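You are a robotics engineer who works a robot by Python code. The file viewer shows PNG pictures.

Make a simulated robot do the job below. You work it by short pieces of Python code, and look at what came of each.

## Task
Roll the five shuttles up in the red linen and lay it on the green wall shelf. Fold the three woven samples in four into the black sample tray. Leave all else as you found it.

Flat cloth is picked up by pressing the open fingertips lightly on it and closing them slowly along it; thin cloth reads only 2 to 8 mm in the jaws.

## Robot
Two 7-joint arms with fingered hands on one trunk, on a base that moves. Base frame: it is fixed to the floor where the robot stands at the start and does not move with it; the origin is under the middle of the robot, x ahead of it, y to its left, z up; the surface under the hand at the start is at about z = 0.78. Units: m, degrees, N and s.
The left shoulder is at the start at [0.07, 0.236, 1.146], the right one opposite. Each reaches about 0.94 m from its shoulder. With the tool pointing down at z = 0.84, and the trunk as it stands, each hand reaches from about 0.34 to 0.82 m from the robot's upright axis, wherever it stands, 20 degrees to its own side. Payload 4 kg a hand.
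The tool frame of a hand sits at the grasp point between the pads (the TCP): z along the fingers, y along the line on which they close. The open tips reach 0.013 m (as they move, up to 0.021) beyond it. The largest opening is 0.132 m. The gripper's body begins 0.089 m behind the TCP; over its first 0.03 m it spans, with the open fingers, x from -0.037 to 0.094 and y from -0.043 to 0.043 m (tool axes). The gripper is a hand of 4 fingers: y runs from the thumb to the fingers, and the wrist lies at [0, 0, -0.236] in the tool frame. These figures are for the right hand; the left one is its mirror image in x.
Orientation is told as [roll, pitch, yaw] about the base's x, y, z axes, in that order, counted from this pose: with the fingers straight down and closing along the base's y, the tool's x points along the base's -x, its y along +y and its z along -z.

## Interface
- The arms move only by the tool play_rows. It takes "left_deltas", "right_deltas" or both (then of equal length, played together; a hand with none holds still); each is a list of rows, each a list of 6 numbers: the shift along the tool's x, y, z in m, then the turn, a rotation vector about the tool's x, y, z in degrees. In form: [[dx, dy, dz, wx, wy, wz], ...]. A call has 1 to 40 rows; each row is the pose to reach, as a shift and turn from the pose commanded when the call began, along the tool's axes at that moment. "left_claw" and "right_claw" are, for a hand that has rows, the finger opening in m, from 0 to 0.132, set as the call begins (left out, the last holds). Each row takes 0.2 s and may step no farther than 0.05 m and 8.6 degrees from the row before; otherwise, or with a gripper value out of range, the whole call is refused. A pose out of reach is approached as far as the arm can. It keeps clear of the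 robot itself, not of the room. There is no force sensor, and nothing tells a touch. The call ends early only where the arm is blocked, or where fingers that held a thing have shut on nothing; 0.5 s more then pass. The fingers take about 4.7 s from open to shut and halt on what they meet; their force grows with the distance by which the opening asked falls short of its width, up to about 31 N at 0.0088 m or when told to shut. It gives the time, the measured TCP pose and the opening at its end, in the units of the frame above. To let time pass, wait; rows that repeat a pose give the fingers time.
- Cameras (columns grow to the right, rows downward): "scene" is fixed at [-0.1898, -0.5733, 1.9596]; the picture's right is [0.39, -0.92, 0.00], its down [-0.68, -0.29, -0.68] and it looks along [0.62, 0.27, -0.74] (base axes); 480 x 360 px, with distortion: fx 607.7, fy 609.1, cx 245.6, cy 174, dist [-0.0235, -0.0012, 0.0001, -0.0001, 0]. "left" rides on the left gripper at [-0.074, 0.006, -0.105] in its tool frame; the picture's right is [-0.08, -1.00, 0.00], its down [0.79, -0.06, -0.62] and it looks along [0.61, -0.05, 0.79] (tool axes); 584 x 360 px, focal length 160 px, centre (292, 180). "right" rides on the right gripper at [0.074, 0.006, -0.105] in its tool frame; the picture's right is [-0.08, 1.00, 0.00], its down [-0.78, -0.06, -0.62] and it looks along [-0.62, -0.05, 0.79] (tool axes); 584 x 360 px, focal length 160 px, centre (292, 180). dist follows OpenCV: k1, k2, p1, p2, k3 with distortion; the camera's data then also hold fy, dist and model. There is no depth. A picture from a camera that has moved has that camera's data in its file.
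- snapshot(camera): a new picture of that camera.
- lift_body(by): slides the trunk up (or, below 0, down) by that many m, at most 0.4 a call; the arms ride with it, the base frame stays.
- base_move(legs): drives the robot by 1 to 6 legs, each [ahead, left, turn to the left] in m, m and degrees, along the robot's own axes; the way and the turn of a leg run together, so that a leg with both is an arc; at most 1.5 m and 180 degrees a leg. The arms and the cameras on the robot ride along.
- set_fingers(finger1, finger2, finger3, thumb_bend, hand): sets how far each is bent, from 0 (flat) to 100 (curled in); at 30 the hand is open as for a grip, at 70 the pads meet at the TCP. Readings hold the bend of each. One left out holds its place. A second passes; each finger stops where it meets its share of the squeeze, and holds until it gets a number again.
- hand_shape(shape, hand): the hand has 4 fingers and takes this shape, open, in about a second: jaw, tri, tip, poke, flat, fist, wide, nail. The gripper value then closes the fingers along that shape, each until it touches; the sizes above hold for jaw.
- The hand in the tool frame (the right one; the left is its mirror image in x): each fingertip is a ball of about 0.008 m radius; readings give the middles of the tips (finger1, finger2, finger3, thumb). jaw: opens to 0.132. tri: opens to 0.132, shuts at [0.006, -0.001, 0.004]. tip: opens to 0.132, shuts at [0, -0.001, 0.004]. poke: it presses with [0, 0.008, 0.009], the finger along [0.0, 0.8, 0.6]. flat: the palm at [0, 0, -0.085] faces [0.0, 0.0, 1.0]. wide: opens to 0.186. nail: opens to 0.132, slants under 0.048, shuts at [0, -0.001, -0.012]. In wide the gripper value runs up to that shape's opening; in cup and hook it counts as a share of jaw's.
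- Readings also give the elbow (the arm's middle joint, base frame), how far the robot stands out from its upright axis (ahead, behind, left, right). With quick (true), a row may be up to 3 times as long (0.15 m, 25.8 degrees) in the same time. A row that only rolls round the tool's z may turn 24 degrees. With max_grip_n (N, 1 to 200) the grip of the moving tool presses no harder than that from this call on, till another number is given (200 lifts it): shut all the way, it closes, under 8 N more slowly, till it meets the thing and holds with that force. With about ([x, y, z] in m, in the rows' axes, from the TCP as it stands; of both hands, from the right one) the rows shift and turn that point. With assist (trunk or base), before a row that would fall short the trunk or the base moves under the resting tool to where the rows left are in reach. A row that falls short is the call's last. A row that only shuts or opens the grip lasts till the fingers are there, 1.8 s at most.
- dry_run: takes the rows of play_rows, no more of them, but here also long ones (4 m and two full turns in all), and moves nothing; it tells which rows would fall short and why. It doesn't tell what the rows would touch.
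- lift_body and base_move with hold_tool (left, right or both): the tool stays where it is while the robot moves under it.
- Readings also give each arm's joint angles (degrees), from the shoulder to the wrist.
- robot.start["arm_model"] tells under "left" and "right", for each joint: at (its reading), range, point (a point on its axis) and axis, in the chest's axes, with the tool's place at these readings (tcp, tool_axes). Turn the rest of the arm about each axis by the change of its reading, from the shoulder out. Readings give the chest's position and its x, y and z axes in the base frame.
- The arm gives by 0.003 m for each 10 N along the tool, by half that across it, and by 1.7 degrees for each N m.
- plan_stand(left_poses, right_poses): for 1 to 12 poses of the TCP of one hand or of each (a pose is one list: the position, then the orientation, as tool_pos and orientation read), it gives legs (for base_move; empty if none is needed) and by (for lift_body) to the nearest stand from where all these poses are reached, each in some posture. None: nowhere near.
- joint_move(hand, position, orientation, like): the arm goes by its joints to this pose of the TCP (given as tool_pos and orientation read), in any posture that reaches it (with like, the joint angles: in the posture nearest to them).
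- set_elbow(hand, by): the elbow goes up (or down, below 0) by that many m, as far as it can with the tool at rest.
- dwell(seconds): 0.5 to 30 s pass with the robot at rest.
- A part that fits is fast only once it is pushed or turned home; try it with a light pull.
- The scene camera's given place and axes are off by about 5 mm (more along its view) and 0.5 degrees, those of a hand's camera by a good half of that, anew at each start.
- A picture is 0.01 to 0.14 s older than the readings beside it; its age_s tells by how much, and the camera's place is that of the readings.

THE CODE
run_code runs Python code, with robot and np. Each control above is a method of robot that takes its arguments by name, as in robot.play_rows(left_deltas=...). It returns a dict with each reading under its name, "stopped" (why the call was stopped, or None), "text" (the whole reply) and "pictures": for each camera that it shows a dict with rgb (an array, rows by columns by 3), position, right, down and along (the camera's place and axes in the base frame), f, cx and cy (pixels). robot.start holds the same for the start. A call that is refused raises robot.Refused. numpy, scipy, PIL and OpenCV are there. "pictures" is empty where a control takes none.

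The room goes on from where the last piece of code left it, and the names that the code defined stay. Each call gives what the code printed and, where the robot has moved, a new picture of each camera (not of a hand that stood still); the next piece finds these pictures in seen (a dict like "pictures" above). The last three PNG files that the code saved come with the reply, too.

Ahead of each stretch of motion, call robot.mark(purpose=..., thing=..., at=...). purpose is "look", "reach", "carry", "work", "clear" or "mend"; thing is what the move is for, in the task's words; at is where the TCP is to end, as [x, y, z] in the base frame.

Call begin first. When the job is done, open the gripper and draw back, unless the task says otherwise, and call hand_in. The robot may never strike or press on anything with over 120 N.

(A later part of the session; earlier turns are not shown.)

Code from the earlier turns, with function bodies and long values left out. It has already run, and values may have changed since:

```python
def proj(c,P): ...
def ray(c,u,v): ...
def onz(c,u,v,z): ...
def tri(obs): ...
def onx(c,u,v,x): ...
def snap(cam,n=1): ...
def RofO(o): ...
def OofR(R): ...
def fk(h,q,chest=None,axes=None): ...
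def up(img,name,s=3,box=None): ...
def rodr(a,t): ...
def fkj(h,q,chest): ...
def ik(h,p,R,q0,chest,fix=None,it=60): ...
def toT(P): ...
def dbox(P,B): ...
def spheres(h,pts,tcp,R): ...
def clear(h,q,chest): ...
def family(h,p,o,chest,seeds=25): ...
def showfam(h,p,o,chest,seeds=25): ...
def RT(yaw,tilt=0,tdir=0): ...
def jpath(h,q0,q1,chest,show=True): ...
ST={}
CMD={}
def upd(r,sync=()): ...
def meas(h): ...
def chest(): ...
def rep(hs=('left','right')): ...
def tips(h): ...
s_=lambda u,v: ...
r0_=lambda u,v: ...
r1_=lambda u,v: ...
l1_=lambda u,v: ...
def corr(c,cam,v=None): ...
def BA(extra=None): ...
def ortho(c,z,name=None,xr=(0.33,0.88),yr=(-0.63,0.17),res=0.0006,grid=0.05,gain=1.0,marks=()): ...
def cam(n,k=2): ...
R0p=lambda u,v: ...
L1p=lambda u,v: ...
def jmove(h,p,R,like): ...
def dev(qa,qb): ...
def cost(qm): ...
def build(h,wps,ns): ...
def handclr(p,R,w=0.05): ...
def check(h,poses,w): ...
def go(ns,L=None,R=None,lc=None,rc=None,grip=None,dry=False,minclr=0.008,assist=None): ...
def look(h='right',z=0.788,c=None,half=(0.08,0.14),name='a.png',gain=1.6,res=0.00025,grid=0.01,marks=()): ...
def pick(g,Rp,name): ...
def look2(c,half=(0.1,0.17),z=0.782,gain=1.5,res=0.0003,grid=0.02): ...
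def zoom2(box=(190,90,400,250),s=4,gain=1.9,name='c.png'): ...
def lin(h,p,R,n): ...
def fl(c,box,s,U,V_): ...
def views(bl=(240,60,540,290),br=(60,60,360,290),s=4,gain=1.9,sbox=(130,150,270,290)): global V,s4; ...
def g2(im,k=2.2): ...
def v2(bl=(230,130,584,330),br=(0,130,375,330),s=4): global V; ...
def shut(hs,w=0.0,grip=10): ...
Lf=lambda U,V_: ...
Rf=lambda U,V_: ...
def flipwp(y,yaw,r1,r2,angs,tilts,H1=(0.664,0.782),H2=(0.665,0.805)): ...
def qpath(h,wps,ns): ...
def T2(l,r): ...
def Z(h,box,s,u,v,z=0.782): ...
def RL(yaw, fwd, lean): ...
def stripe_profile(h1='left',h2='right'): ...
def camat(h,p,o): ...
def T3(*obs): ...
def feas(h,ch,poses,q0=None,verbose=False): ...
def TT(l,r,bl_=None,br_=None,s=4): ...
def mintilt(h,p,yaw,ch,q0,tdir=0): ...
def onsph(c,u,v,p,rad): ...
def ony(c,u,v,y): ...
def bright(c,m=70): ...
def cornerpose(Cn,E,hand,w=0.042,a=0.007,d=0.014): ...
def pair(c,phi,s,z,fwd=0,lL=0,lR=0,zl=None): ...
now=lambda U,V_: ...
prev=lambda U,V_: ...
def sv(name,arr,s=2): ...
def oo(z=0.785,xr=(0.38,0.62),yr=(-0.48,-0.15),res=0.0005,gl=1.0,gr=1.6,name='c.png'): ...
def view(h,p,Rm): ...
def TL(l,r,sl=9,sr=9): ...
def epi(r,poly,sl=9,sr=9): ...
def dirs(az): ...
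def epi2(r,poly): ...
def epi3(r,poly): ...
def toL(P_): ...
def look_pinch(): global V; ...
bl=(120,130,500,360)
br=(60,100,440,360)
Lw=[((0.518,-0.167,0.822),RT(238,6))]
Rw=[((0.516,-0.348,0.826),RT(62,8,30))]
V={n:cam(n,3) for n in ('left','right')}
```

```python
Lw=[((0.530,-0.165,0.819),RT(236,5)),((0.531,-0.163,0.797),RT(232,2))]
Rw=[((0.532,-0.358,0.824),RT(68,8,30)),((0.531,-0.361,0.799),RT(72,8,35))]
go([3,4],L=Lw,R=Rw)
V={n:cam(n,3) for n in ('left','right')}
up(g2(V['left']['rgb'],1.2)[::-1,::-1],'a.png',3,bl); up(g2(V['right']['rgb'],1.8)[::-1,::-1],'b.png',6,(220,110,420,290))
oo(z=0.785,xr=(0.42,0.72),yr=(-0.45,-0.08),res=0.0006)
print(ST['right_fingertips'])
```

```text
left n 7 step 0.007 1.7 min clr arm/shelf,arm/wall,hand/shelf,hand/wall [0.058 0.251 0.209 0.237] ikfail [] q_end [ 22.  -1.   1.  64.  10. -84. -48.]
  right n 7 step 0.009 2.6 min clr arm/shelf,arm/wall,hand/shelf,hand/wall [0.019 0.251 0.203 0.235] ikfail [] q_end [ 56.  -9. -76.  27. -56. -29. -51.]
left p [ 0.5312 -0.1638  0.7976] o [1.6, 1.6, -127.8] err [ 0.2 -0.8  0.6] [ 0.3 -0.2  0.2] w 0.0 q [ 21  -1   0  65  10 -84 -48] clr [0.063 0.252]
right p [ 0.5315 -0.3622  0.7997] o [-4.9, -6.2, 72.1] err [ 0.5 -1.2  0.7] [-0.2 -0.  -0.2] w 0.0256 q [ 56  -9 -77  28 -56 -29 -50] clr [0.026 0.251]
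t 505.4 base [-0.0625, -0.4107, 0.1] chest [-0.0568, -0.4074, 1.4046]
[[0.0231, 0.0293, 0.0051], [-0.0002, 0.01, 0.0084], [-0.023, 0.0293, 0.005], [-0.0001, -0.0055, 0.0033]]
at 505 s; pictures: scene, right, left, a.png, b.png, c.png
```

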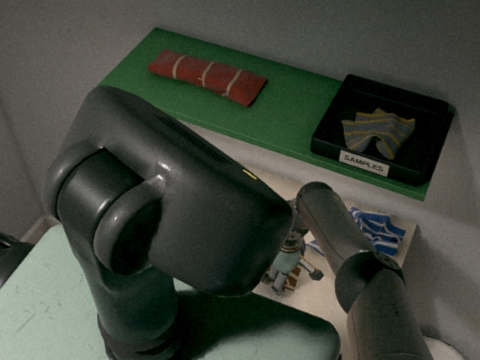

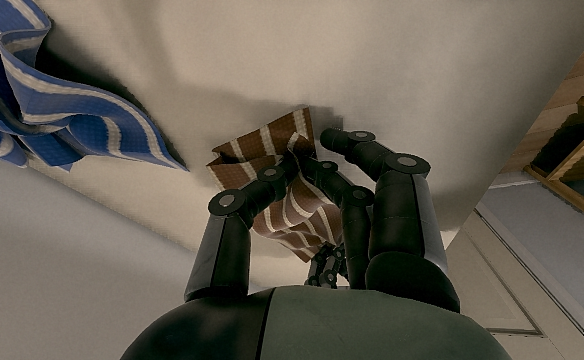

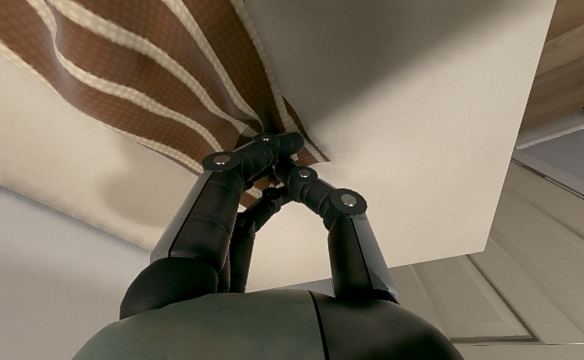

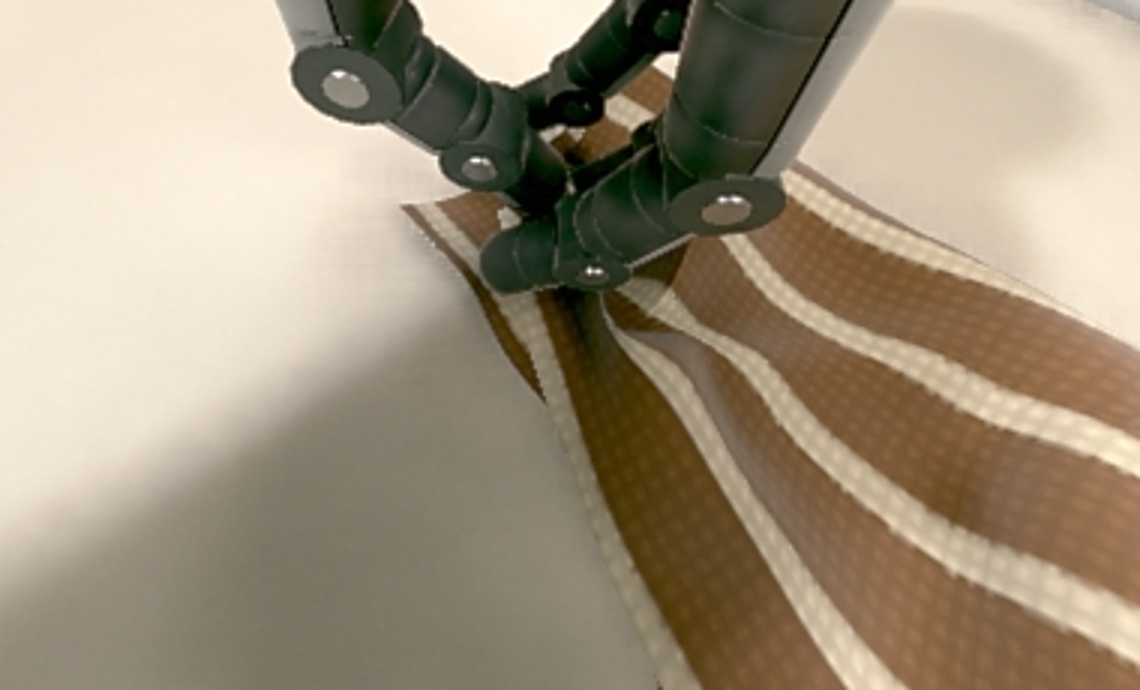

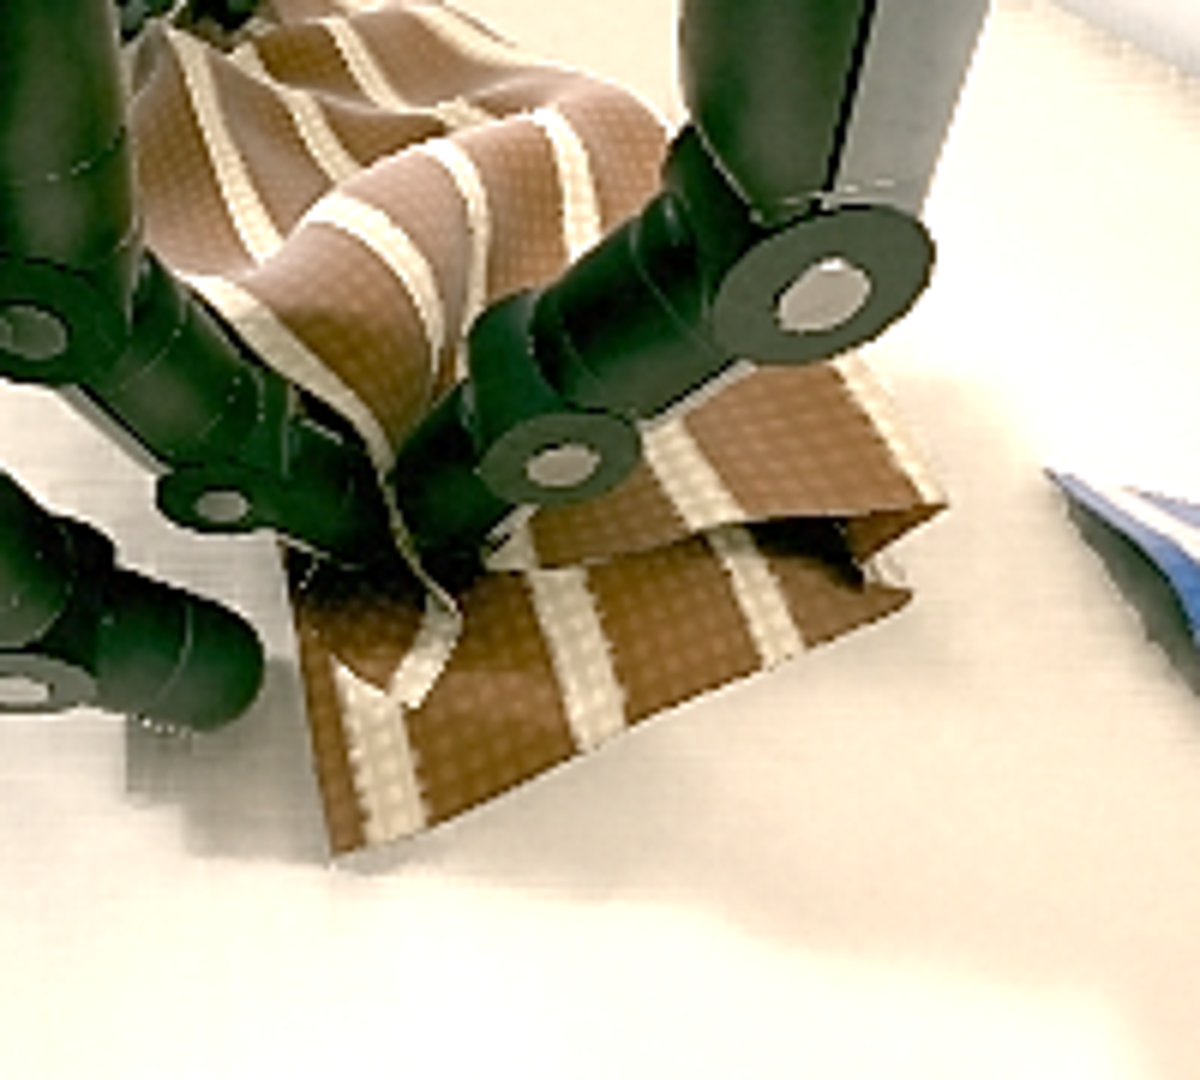

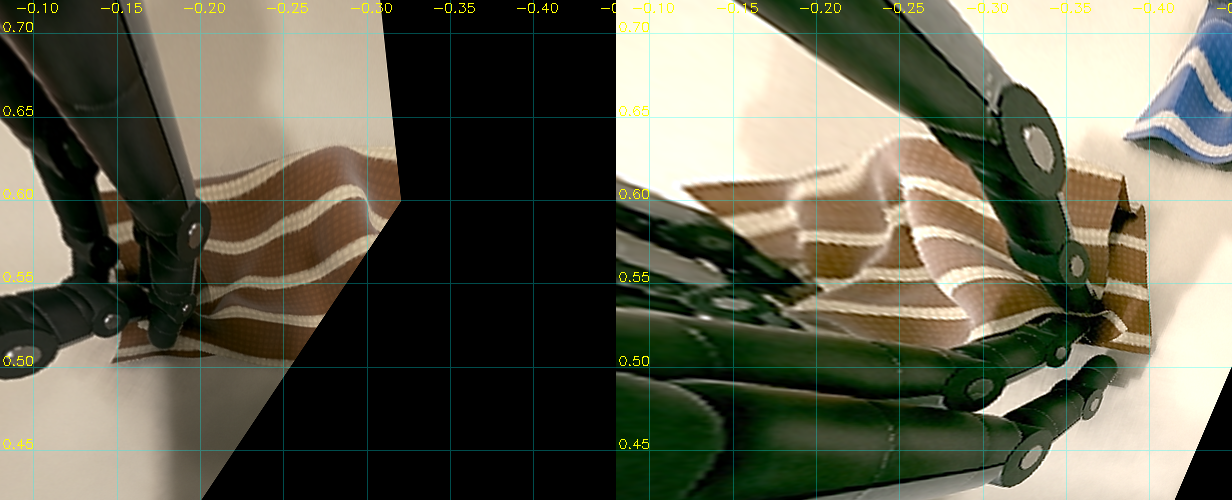

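```python
robot.mark(purpose='work',thing='brown woven sample',at=[0.530,-0.376,0.799])
go([3],L=[((0.531,-0.162,0.7925),RT(228,1))],R=[((0.530,-0.376,0.799),RT(74,10,45))])
robot.mark(purpose='clear',thing='brown woven sample',at=[0.50,-0.385,0.84])
go([8,4],L=[((0.520,-0.150,0.7922),RT(226,1)),((0.512,-0.135,0.83),RT(215,6))],R=[((0.519,-0.376,0.803),RT(74,10,45)),((0.505,-0.385,0.845),RT(66,12,40))],lc=0.042,rc=0.042)
V={n:cam(n,3) for n in ('left','right')}
up(g2(V['left']['rgb'],1.2)[::-1,::-1],'a.png',3,(150,100,530,360)); up(g2(V['right']['rgb'],1.8)[::-1,::-1],'b.png',5,(180,110,420,310))
oo(z=0.785,xr=(0.42,0.72),yr=(-0.45,-0.08),res=0.0006)
```

```text
left n 3 step 0.002 2.0 min clr arm/shelf,arm/wall,hand/shelf,hand/wall [0.066 0.25  0.237 0.236] ikfail [] q_end [ 23.  -0.   1.  62.   8. -84. -50.]
  right n 3 step 0.007 1.5 min clr arm/shelf,arm/wall,hand/shelf,hand/wall [0.028 0.251 0.228 0.237] ikfail [] q_end [ 55.  -3. -77.  37. -56. -28. -50.]
left p [ 0.5321 -0.1635  0.7951] o [1.0, 1.0, -132.2] err [ 1.1 -1.5  2.6] [ 0.1 -0.4 -0.2] w 0.0 q [ 22   0   1  63   8 -84 -50] clr [0.063 0.25 ]
right p [ 0.5298 -0.3768  0.8001] o [-5.0, -8.7, 74.1] err [-0.2 -0.8  1.1] [-0.1 -0.1 -0.3] w 0.0255 q [ 54  -2 -77  38 -56 -29 -50] clr [0.029 0.253]
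t 506.5 base [-0.0625, -0.4107, 0.1] chest [-0.0572, -0.4074, 1.4045]
  left n 12 step 0.014 4.1 min clr arm/shelf,arm/wall,hand/shelf,hand/wall [0.067 0.25  0.202 0.236] ikfail [] q_end [ 15.   1.   5.  79.  -0. -88. -60.]
  right n 12 step 0.015 2.8 min clr arm/shelf,arm/wall,hand/shelf,hand/wall [0.03  0.253 0.184 0.239] ikfail [] q_end [ 52.   8. -72.  61. -64. -38. -32.]
left p [ 0.5121 -0.136   0.831 ] o [3.3, 4.9, -144.7] err [ 0.1 -1.   1. ] [0.1 0.1 0.2] w 0.042 q [ 14   1   5  79   0 -88 -59] clr [0.069 0.279]
right p [ 0.5052 -0.3858  0.8459] o [-5.4, -11.1, 66.5] err [ 0.2 -0.8  0.9] [ 0.3 -0.2 -0. ] w 0.0421 q [ 52   8 -72  62 -64 -38 -32] clr [0.048 0.281]
t 510.7 base [-0.0625, -0.4107, 0.1] chest [-0.057, -0.4076, 1.4044]
at 511 s; pictures: scene, right, left, a.png, b.png, c.png
```

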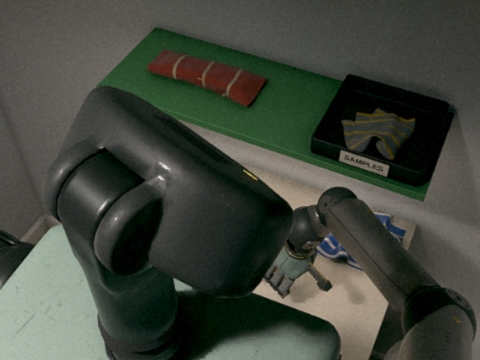

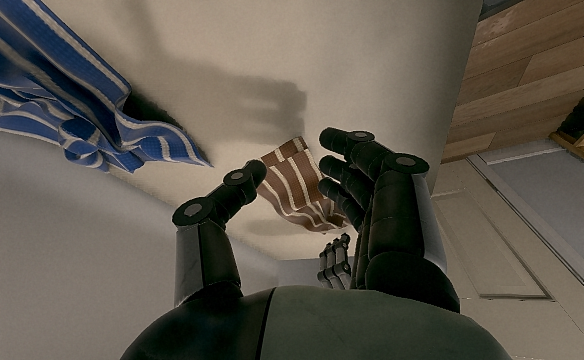

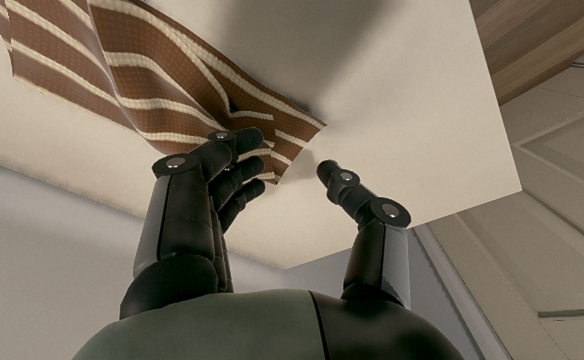

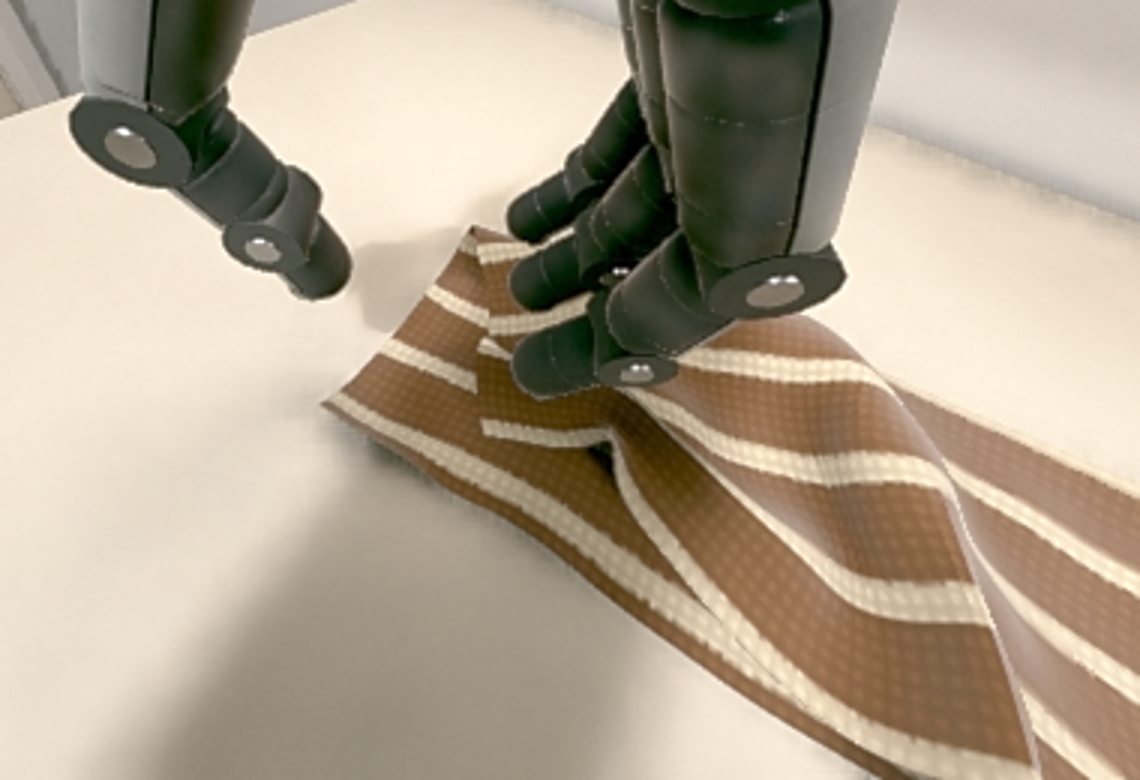

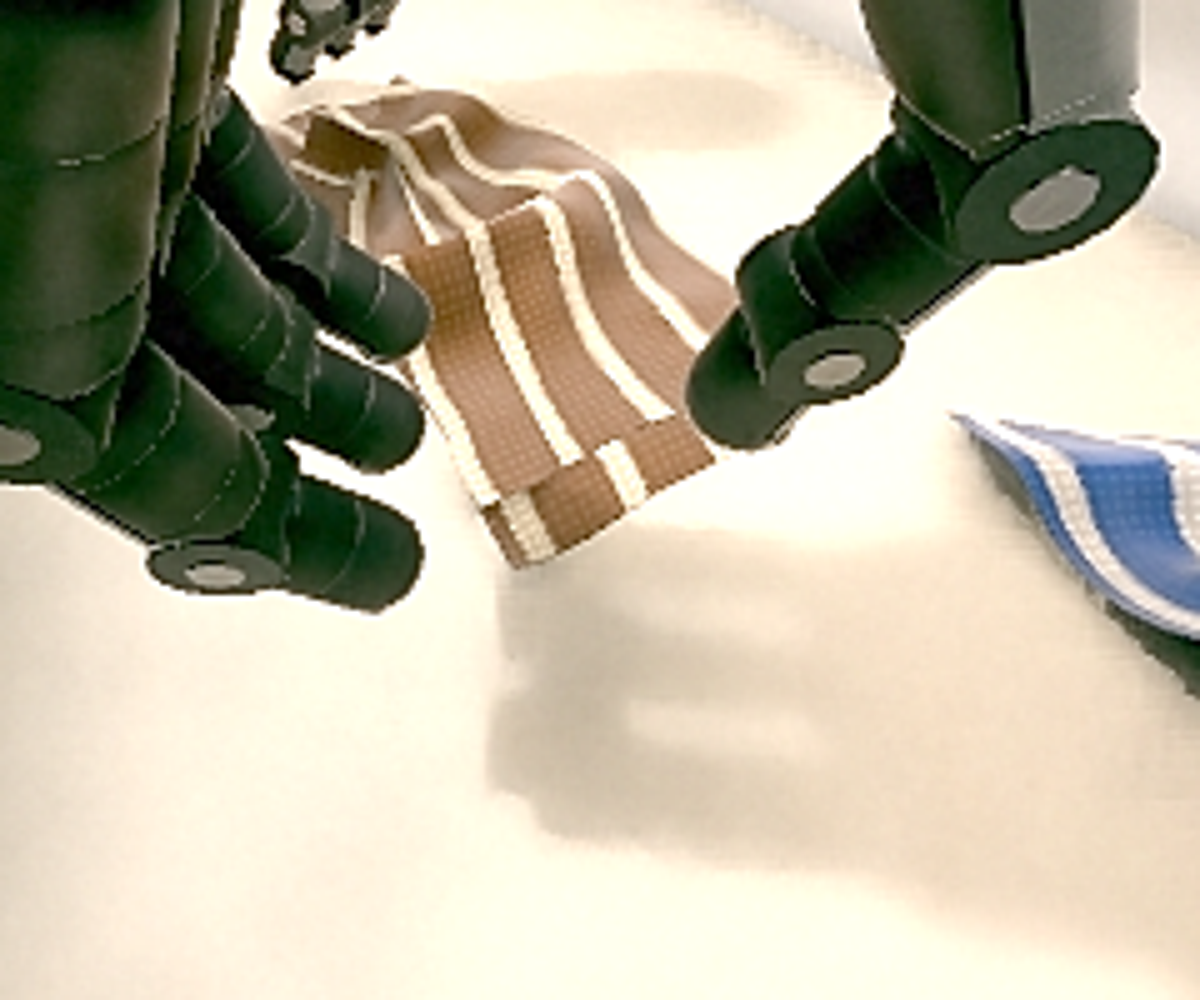

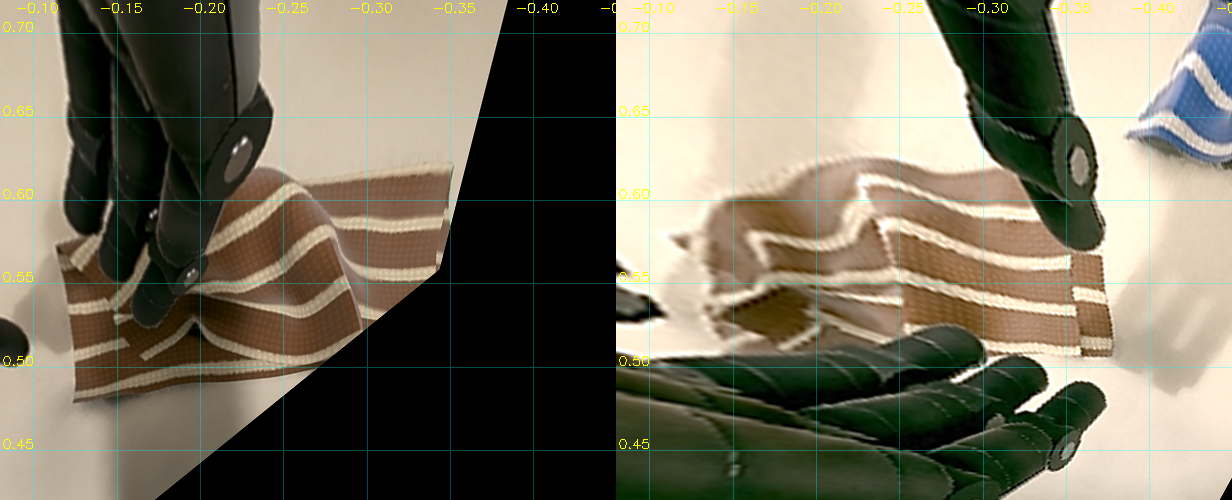

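```python
bl=(150,100,530,360); br=(180,110,420,310)
for nm,uv,z in [('A',(322,404),0.783),('C',(482,435),0.79),('top s8',(478,345),0.79),('foldL',(473,228),0.787),('arch',(610,432),0.805)]: print(nm,Z('left',bl,3,*uv,z))
for nm,uv,z in [('B',(520,570),0.783),('D',(480,508),0.786),('top s7',(672,415),0.788)]: print(nm,Z('right',br,5,*uv,z))
def tipoff(h,Rm,w,i):
    ft=np.array([[0.023,w/2+0.008,0.005],[0,w/2+0.008,0.005],[-0.023,w/2+0.008,0.005],[0,-w/2-0.010,0.004]])
    if h=='left': ft[:,0]*=-1
    return Rm@ft[i]
RL_=RT(190,12); RR_=RT(0,12)
fL=np.array([0.522,-0.176]); fR=np.array([0.521,-0.343])
def at(h,Rm,w,i,xy,zc=0.7872): return np.r_[xy,zc]-tipoff(h,Rm,w,i)
pL=at('left',RL_,0.042,0,fL); pR=at('right',RR_,0.042,0,fR); print(pL,pR)
up_=np.array([0,0,0.03])
go([8,4,6,6],L=[(pL+up_,RL_),(pL,RL_),(pL+[-0.022,0.04,0],RL_),(pL+[-0.075,0.04,0],RL_)],R=[(pR+up_,RR_),(pR,RR_),(pR+[0,-0.015,0],RR_),(pR+[-0.075,-0.015,0],RR_)],dry=True)
```

```text
A [ 0.4794 -0.1231  0.783 ]
C [ 0.5012 -0.1669  0.79  ]
top s8 [ 0.5244 -0.1492  0.79  ]
foldL [ 0.5697 -0.1154  0.787 ]
arch [ 0.5177 -0.1935  0.805 ]
B [ 0.5082 -0.3765  0.783 ]
D [ 0.5064 -0.3593  0.786 ]
top s7 [ 0.5637 -0.3548  0.788 ]
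[ 0.5381903  -0.14344667  0.79575306] [ 0.54245784 -0.372       0.79687271]
  left n 24 step 0.012 4.7 min clr arm/shelf,arm/wall,hand/shelf,hand/wall [0.07  0.26  0.201 0.242] ikfail [] q_end [  3.   2.  12.  87. -17. -78. -75.]
  right n 24 step 0.018 12.1 min clr arm/shelf,arm/wall,hand/shelf,hand/wall [0.038 0.247 0.184 0.235] ikfail [] q_end [ 37.   4. -59.  63. -56. -61.  19.]
at 511 s; pictures: scene
```

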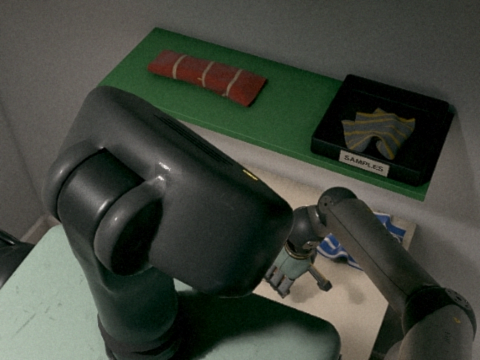

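```python
fL=np.array([0.519,-0.173]); pL=at('left',RL_,0.042,0,fL)
robot.mark(purpose='work',thing='brown woven sample',at=(pL+[-0.022,0.04,0]).round(3).tolist())
go([12,4,7],L=[(pL+up_,RL_),(pL,RL_),(pL+[-0.02,0.04,0],RL_)],R=[(pR+up_,RR_),(pR,RR_),(pR+[0,-0.015,0],RR_)])
V={n:cam(n,3) for n in ('left','right')}
bl=(200,130,584,360); br=(0,130,384,360)
up(g2(V['left']['rgb'],1.2)[::-1,::-1],'a.png',3,bl); up(g2(V['right']['rgb'],1.8)[::-1,::-1],'b.png',3,br)
oo(z=0.785,xr=(0.42,0.68),yr=(-0.43,-0.07),res=0.0006)
```

```text
left n 23 step 0.010 3.2 min clr arm/shelf,arm/wall,hand/shelf,hand/wall [0.07  0.263 0.201 0.246] ikfail [] q_end [ 12.   4.  10.  76. -15. -76. -75.]
  right n 23 step 0.010 8.1 min clr arm/shelf,arm/wall,hand/shelf,hand/wall [0.038 0.247 0.184 0.235] ikfail [] q_end [ 46.  -3. -60.  40. -48. -51.   6.]
left p [ 0.5162 -0.1024  0.799 ] o [2.5, 11.9, -169.4] err [ 1.  -2.   3.2] [-0.4 -0.2  0.3] w 0.0419 q [ 12   3  10  76 -14 -76 -77] clr [0.108 0.286]
right p [ 0.5422 -0.3864  0.7988] o [0.4, -12.0, -0.2] err [-0.3  0.6  1.9] [ 0.4 -0.  -0.1] w 0.0422 q [ 46  -3 -59  41 -48 -52   6] clr [0.054 0.248]
t 515.7 base [-0.0625, -0.4107, 0.1] chest [-0.0582, -0.4077, 1.4055]
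at 516 s; pictures: scene, right, left, a.png, b.png, c.png
```

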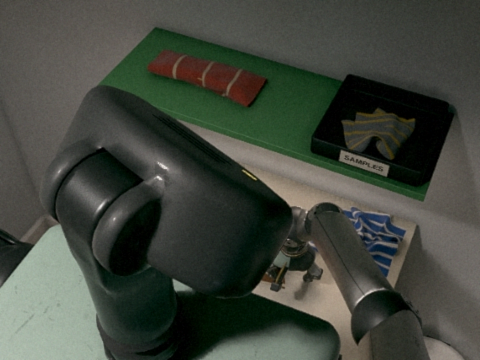

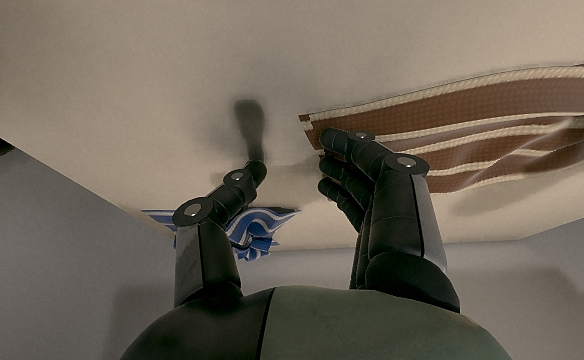

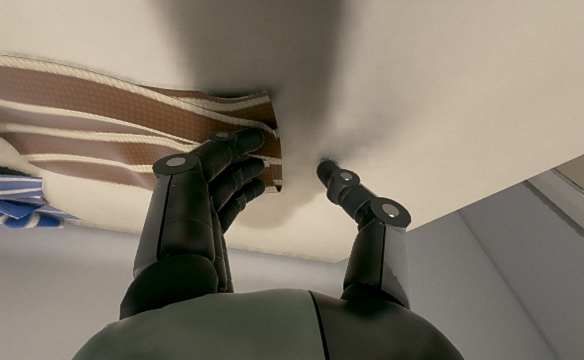

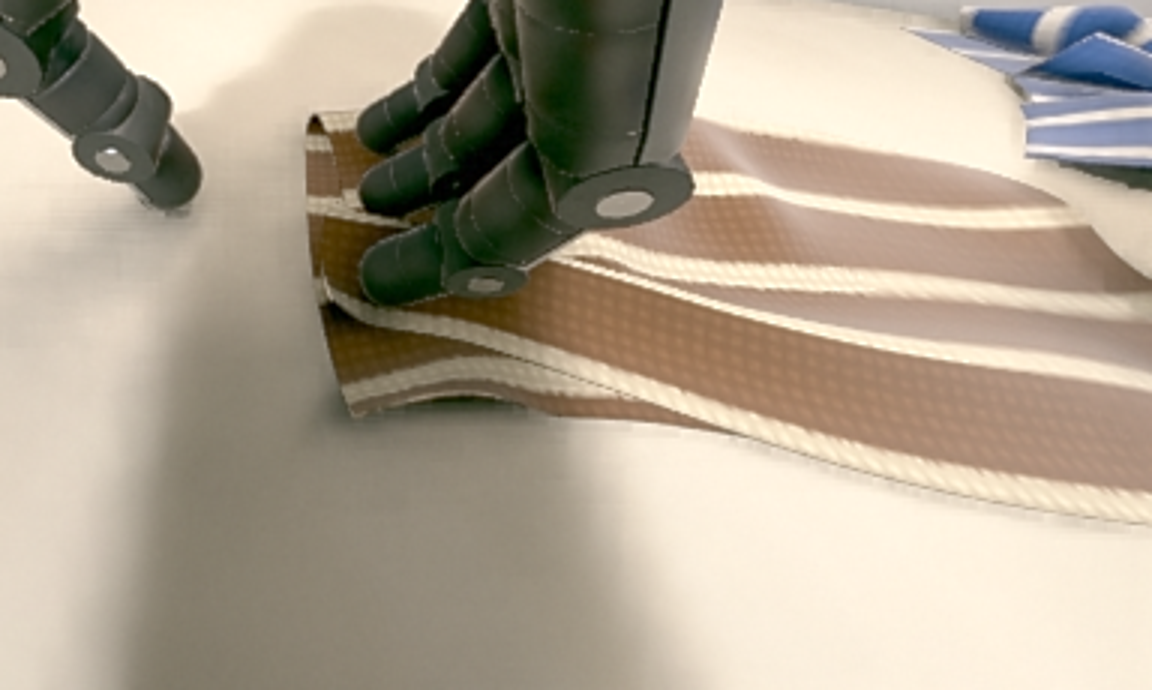

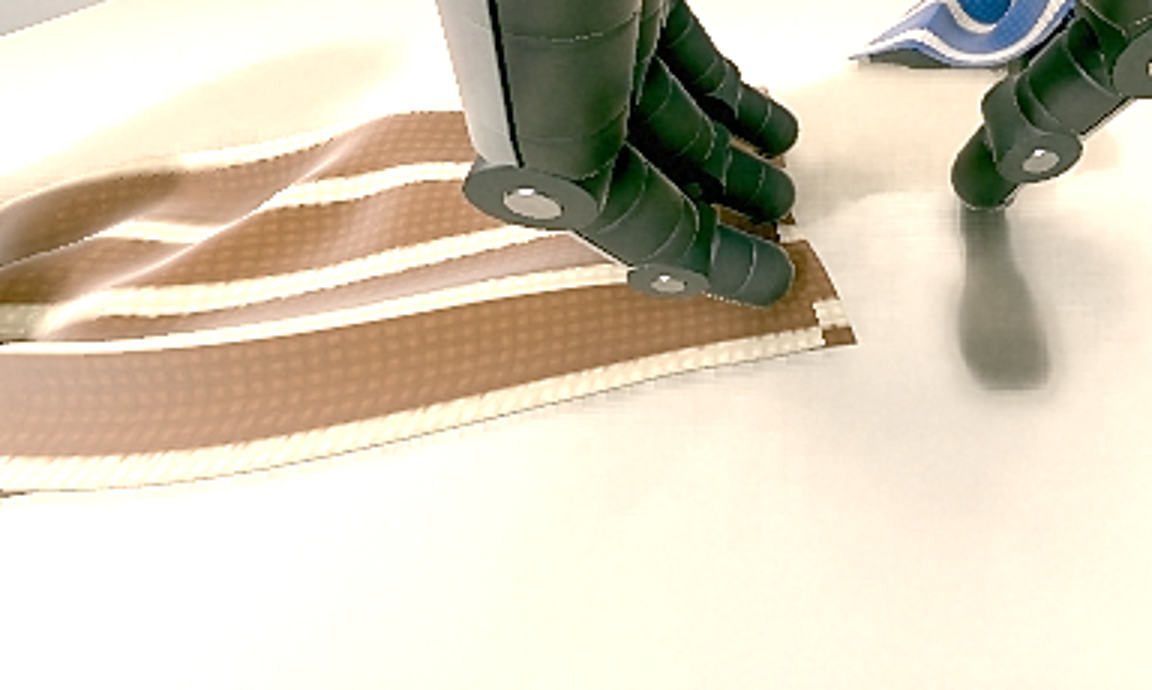

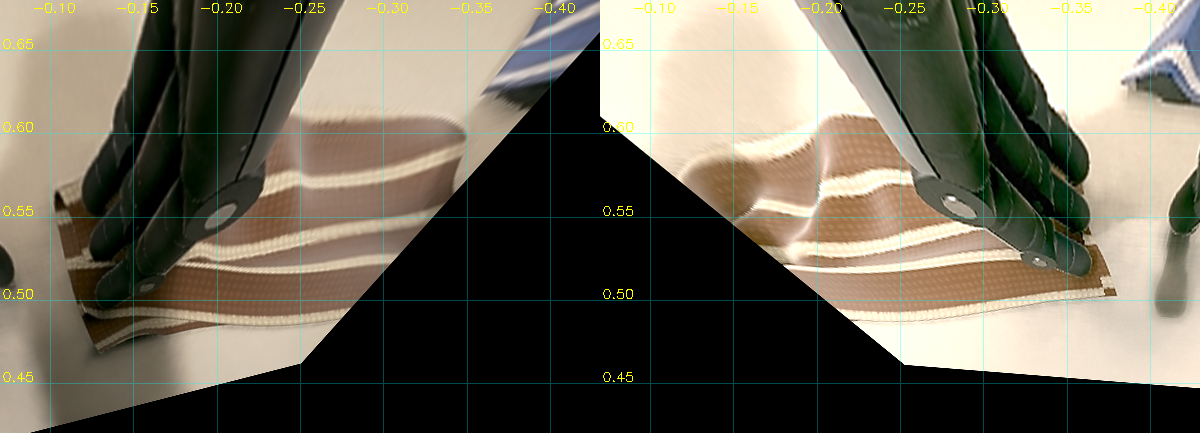

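```python
pL1=CMD['left'][0]; pR1=CMD['right'][0]
pL2=pL1+[-0.035,-0.003,0.001]; pR2=pR1+[-0.072,0.0,0.0005]
robot.mark(purpose='work',thing='brown woven sample',at=pR2.round(3).tolist())
go([8,3,4],L=[(pL2,RL_),(pL2+[0.002,-0.004,0.022],RT(188,9)),((0.487,-0.145,0.83),RT(182,2))],R=[(pR2,RR_),(pR2+[0,-0.006,0.025],RR_),((0.48,-0.44,0.865),RT(0,12))])
V={n:cam(n,3) for n in ('left','right')}
up(g2(V['left']['rgb'],1.2)[::-1,::-1],'a.png',3,bl); up(g2(V['right']['rgb'],1.8)[::-1,::-1],'b.png',3,br)
oo(z=0.785,xr=(0.38,0.62),yr=(-0.43,-0.07),res=0.0006)
```

```text
left n 15 step 0.013 3.1 min clr arm/shelf,arm/wall,hand/shelf,hand/wall [0.077 0.286 0.213 0.269] ikfail [] q_end [ 14.   1.   7.  80. -17. -92. -78.]
  right n 15 step 0.022 0.0 min clr arm/shelf,arm/wall,hand/shelf,hand/wall [0.057 0.25  0.182 0.238] ikfail [] q_end [ 36.   8. -44.  73. -79. -68.  28.]
left p [ 0.4875 -0.1461  0.8314] o [-0.1, 2.0, -178.0] err [ 0.5 -1.1  1.4] [0.2 0.  0. ] w 0.0416 q [ 13   1   6  81 -17 -92 -77] clr [0.075 0.296]
right p [ 0.4797 -0.4418  0.8657] o [0.1, -12.2, 0.0] err [-0.3 -1.8  0.7] [ 0.1 -0.2  0. ] w 0.0421 q [ 35   8 -44  74 -79 -68  28] clr [0.073 0.309]
t 519.3 base [-0.0625, -0.4107, 0.1] chest [-0.0571, -0.4079, 1.4055]
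at 519 s; pictures: scene, right, left, a.png, b.png, c.png
```

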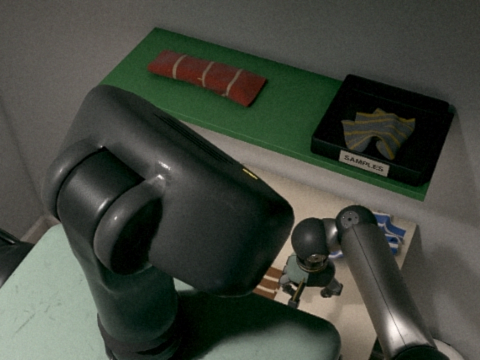

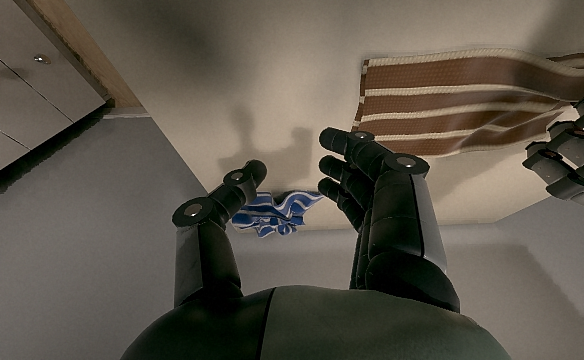

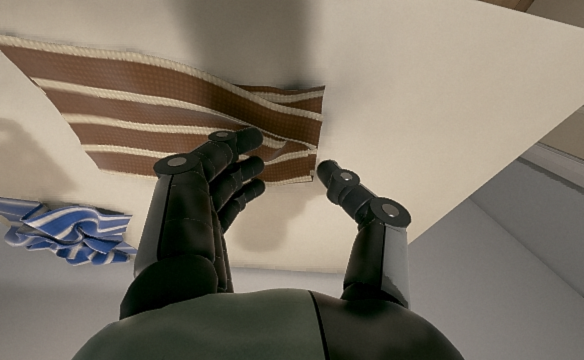

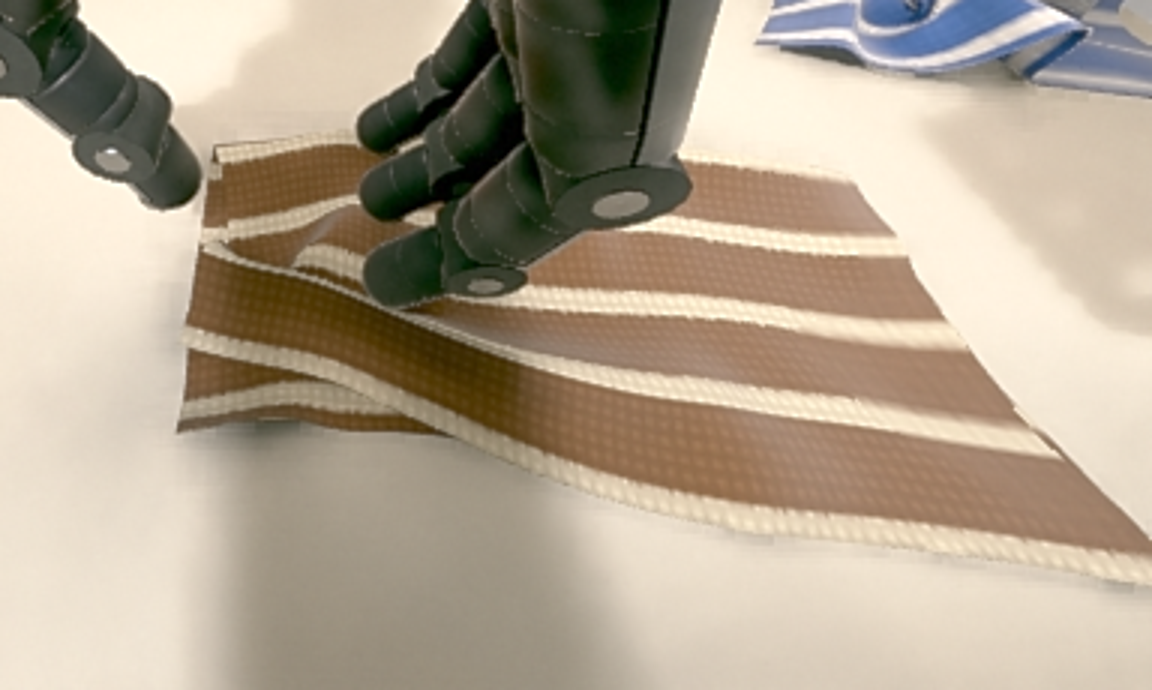

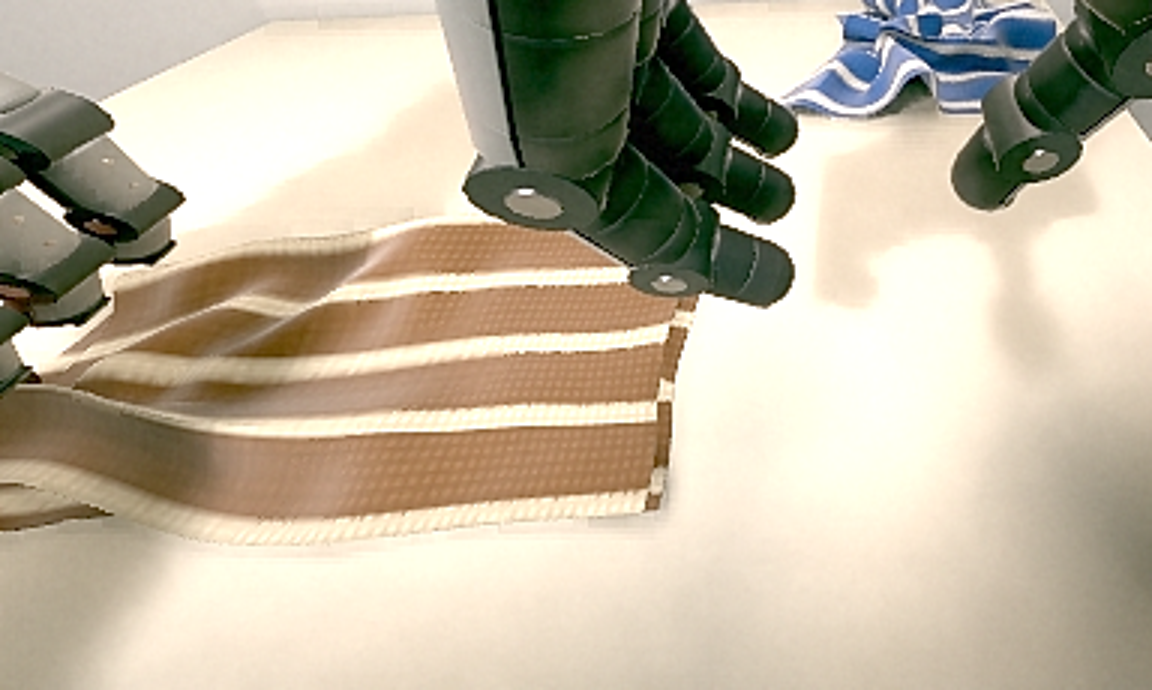

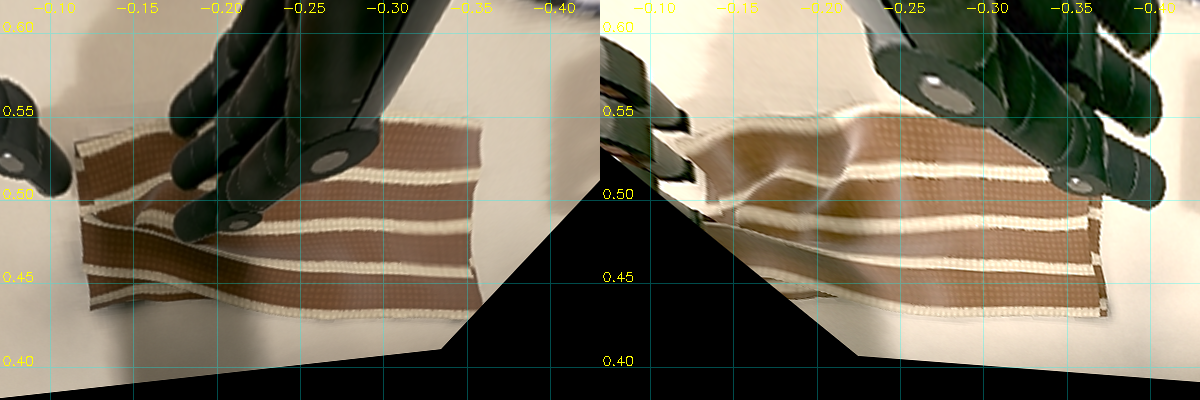

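```python
pg=np.array([0.483,-0.1505,0.7922])
robot.mark(purpose='reach',thing='brown woven sample',at=pg.round(3).tolist())
go([3,3],L=[(pg+[0,0,0.012],RT(182,0)),(pg,RT(182,0))],lc=0.033)
shut(['left'],0.0,10)
V={n:cam(n,3) for n in ('left','right')}
up(g2(V['left']['rgb'],1.2)[::-1,::-1],'a.png',4,(200,130,500,330)); up(g2(V['right']['rgb'],1.8)[::-1,::-1],'b.png',5,(0,160,240,330))
```

```text
left n 6 step 0.012 1.0 min clr arm/shelf,arm/wall,hand/shelf,hand/wall [0.078 0.296 0.219 0.301] ikfail [] q_end [ 15.   2.   4.  73. -16. -88. -76.]
left p [ 0.4838 -0.1513  0.7948] o [-0.2, 0.3, -178.0] err [ 0.8 -0.8  2.6] [ 0.2 -0.3  0. ] w 0.0333 q [ 14   2   4  74 -17 -87 -76] clr [0.093 0.297]
t 521.0 base [-0.0625, -0.4107, 0.1] chest [-0.058, -0.4081, 1.4056]
left p [ 0.4845 -0.1512  0.7957] o [0.0, 0.1, -177.9] err [ 1.5 -0.7  3.5] [ 0.  -0.1  0.1] w 0.0 q [ 15   2   4  73 -17 -88 -76] clr [0.091 0.296]
t 523.8 base [-0.0625, -0.4107, 0.1] chest [-0.0577, -0.4079, 1.4055]
[[-0.0232, -0.0013, 0.0024], [0.0003, 0.0115, 0.0061], [0.0227, -0.0008, 0.0038], [0.0, -0.007, 0.0043]]
at 524 s; pictures: scene, left, a.png, b.png
```

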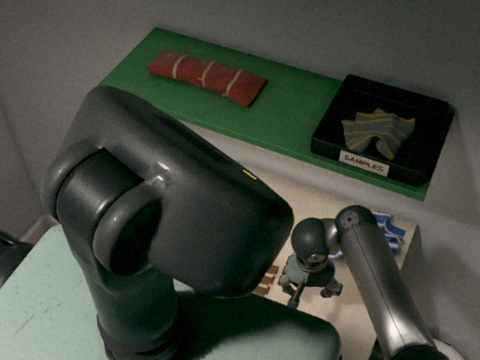

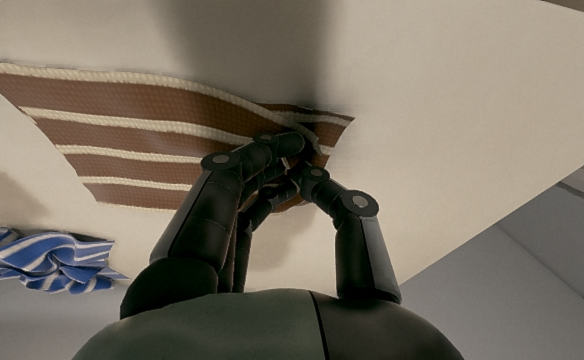

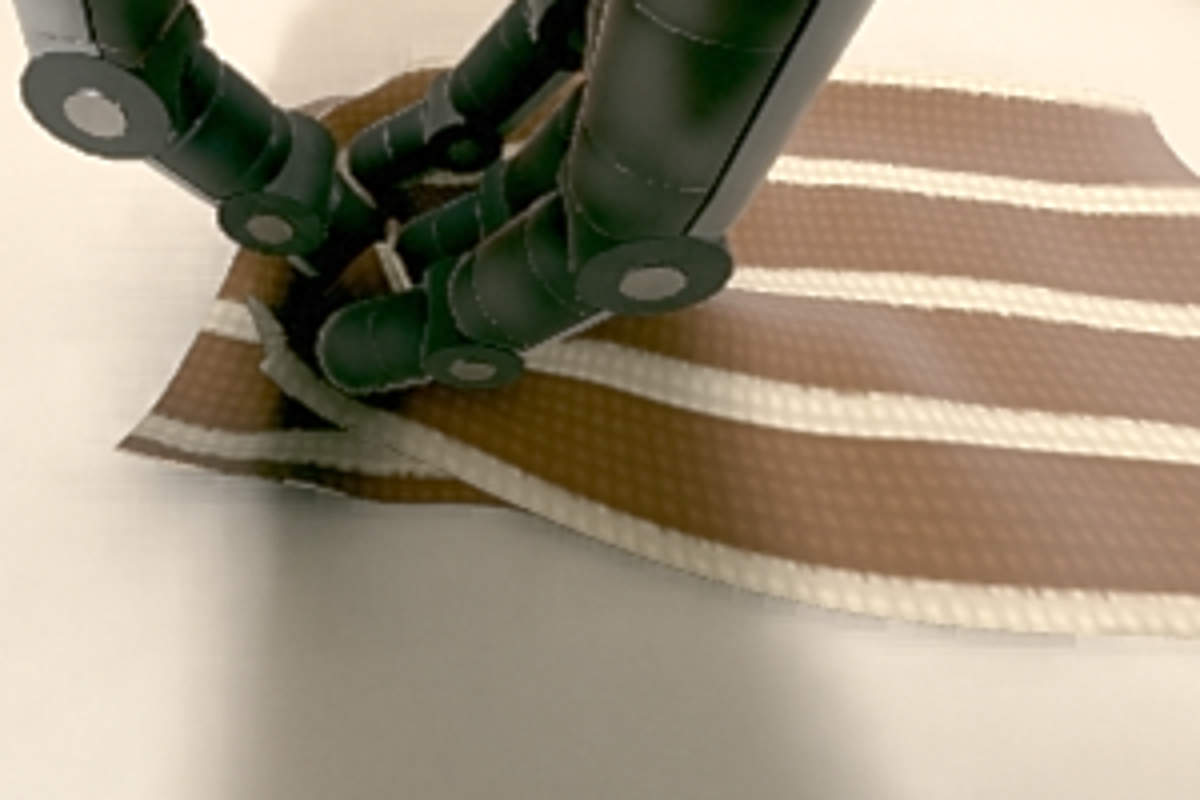

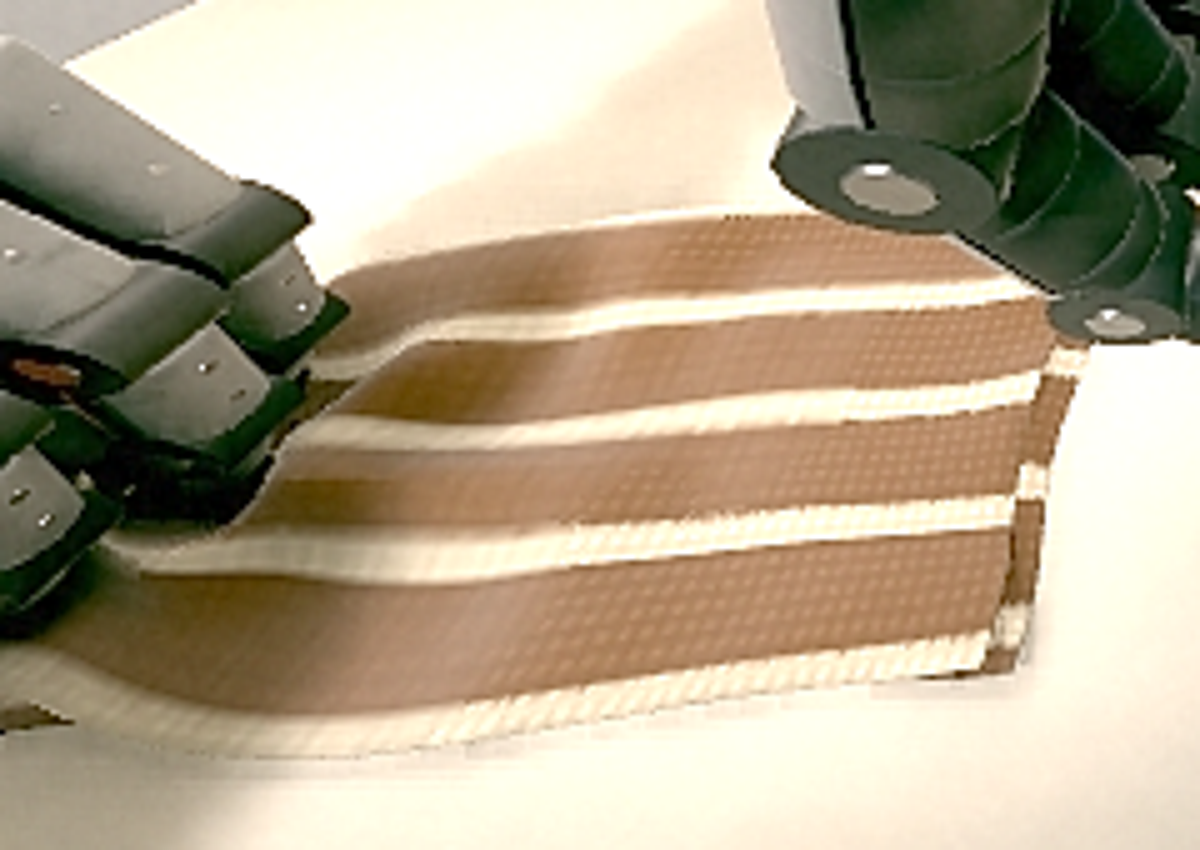

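```python
print('A',Z('left',(200,130,500,330),4,120,447,0.783))
robot.mark(purpose='work',thing='brown woven sample',at=[0.484,-0.16,0.83])
go([4],L=[((0.484,-0.158,0.828),RT(182,3))])
V={n:cam(n,3) for n in ('left','right')}
up(g2(V['left']['rgb'],1.2)[::-1,::-1],'a.png',4,(200,130,500,330)); up(g2(V['right']['rgb'],1.8)[::-1,::-1],'b.png',5,(0,160,240,330))
```

```text
A [ 0.4431 -0.1102  0.783 ]
  left n 4 step 0.013 1.0 min clr arm/shelf,arm/wall,hand/shelf,hand/wall [0.084 0.297 0.216 0.304] ikfail [] q_end [ 12.   1.   5.  82. -17. -91. -76.]
left p [ 0.4843 -0.1593  0.8294] o [-0.1, 2.8, -177.9] err [ 0.3 -1.3  1.4] [0.2 0.2 0.1] w 0.0 q [ 12   1   5  82 -18 -91 -75] clr [0.082 0.3  ]
t 525.0 base [-0.0625, -0.4108, 0.1] chest [-0.0574, -0.4078, 1.4055]
at 525 s; pictures: scene, left, a.png, b.png
```

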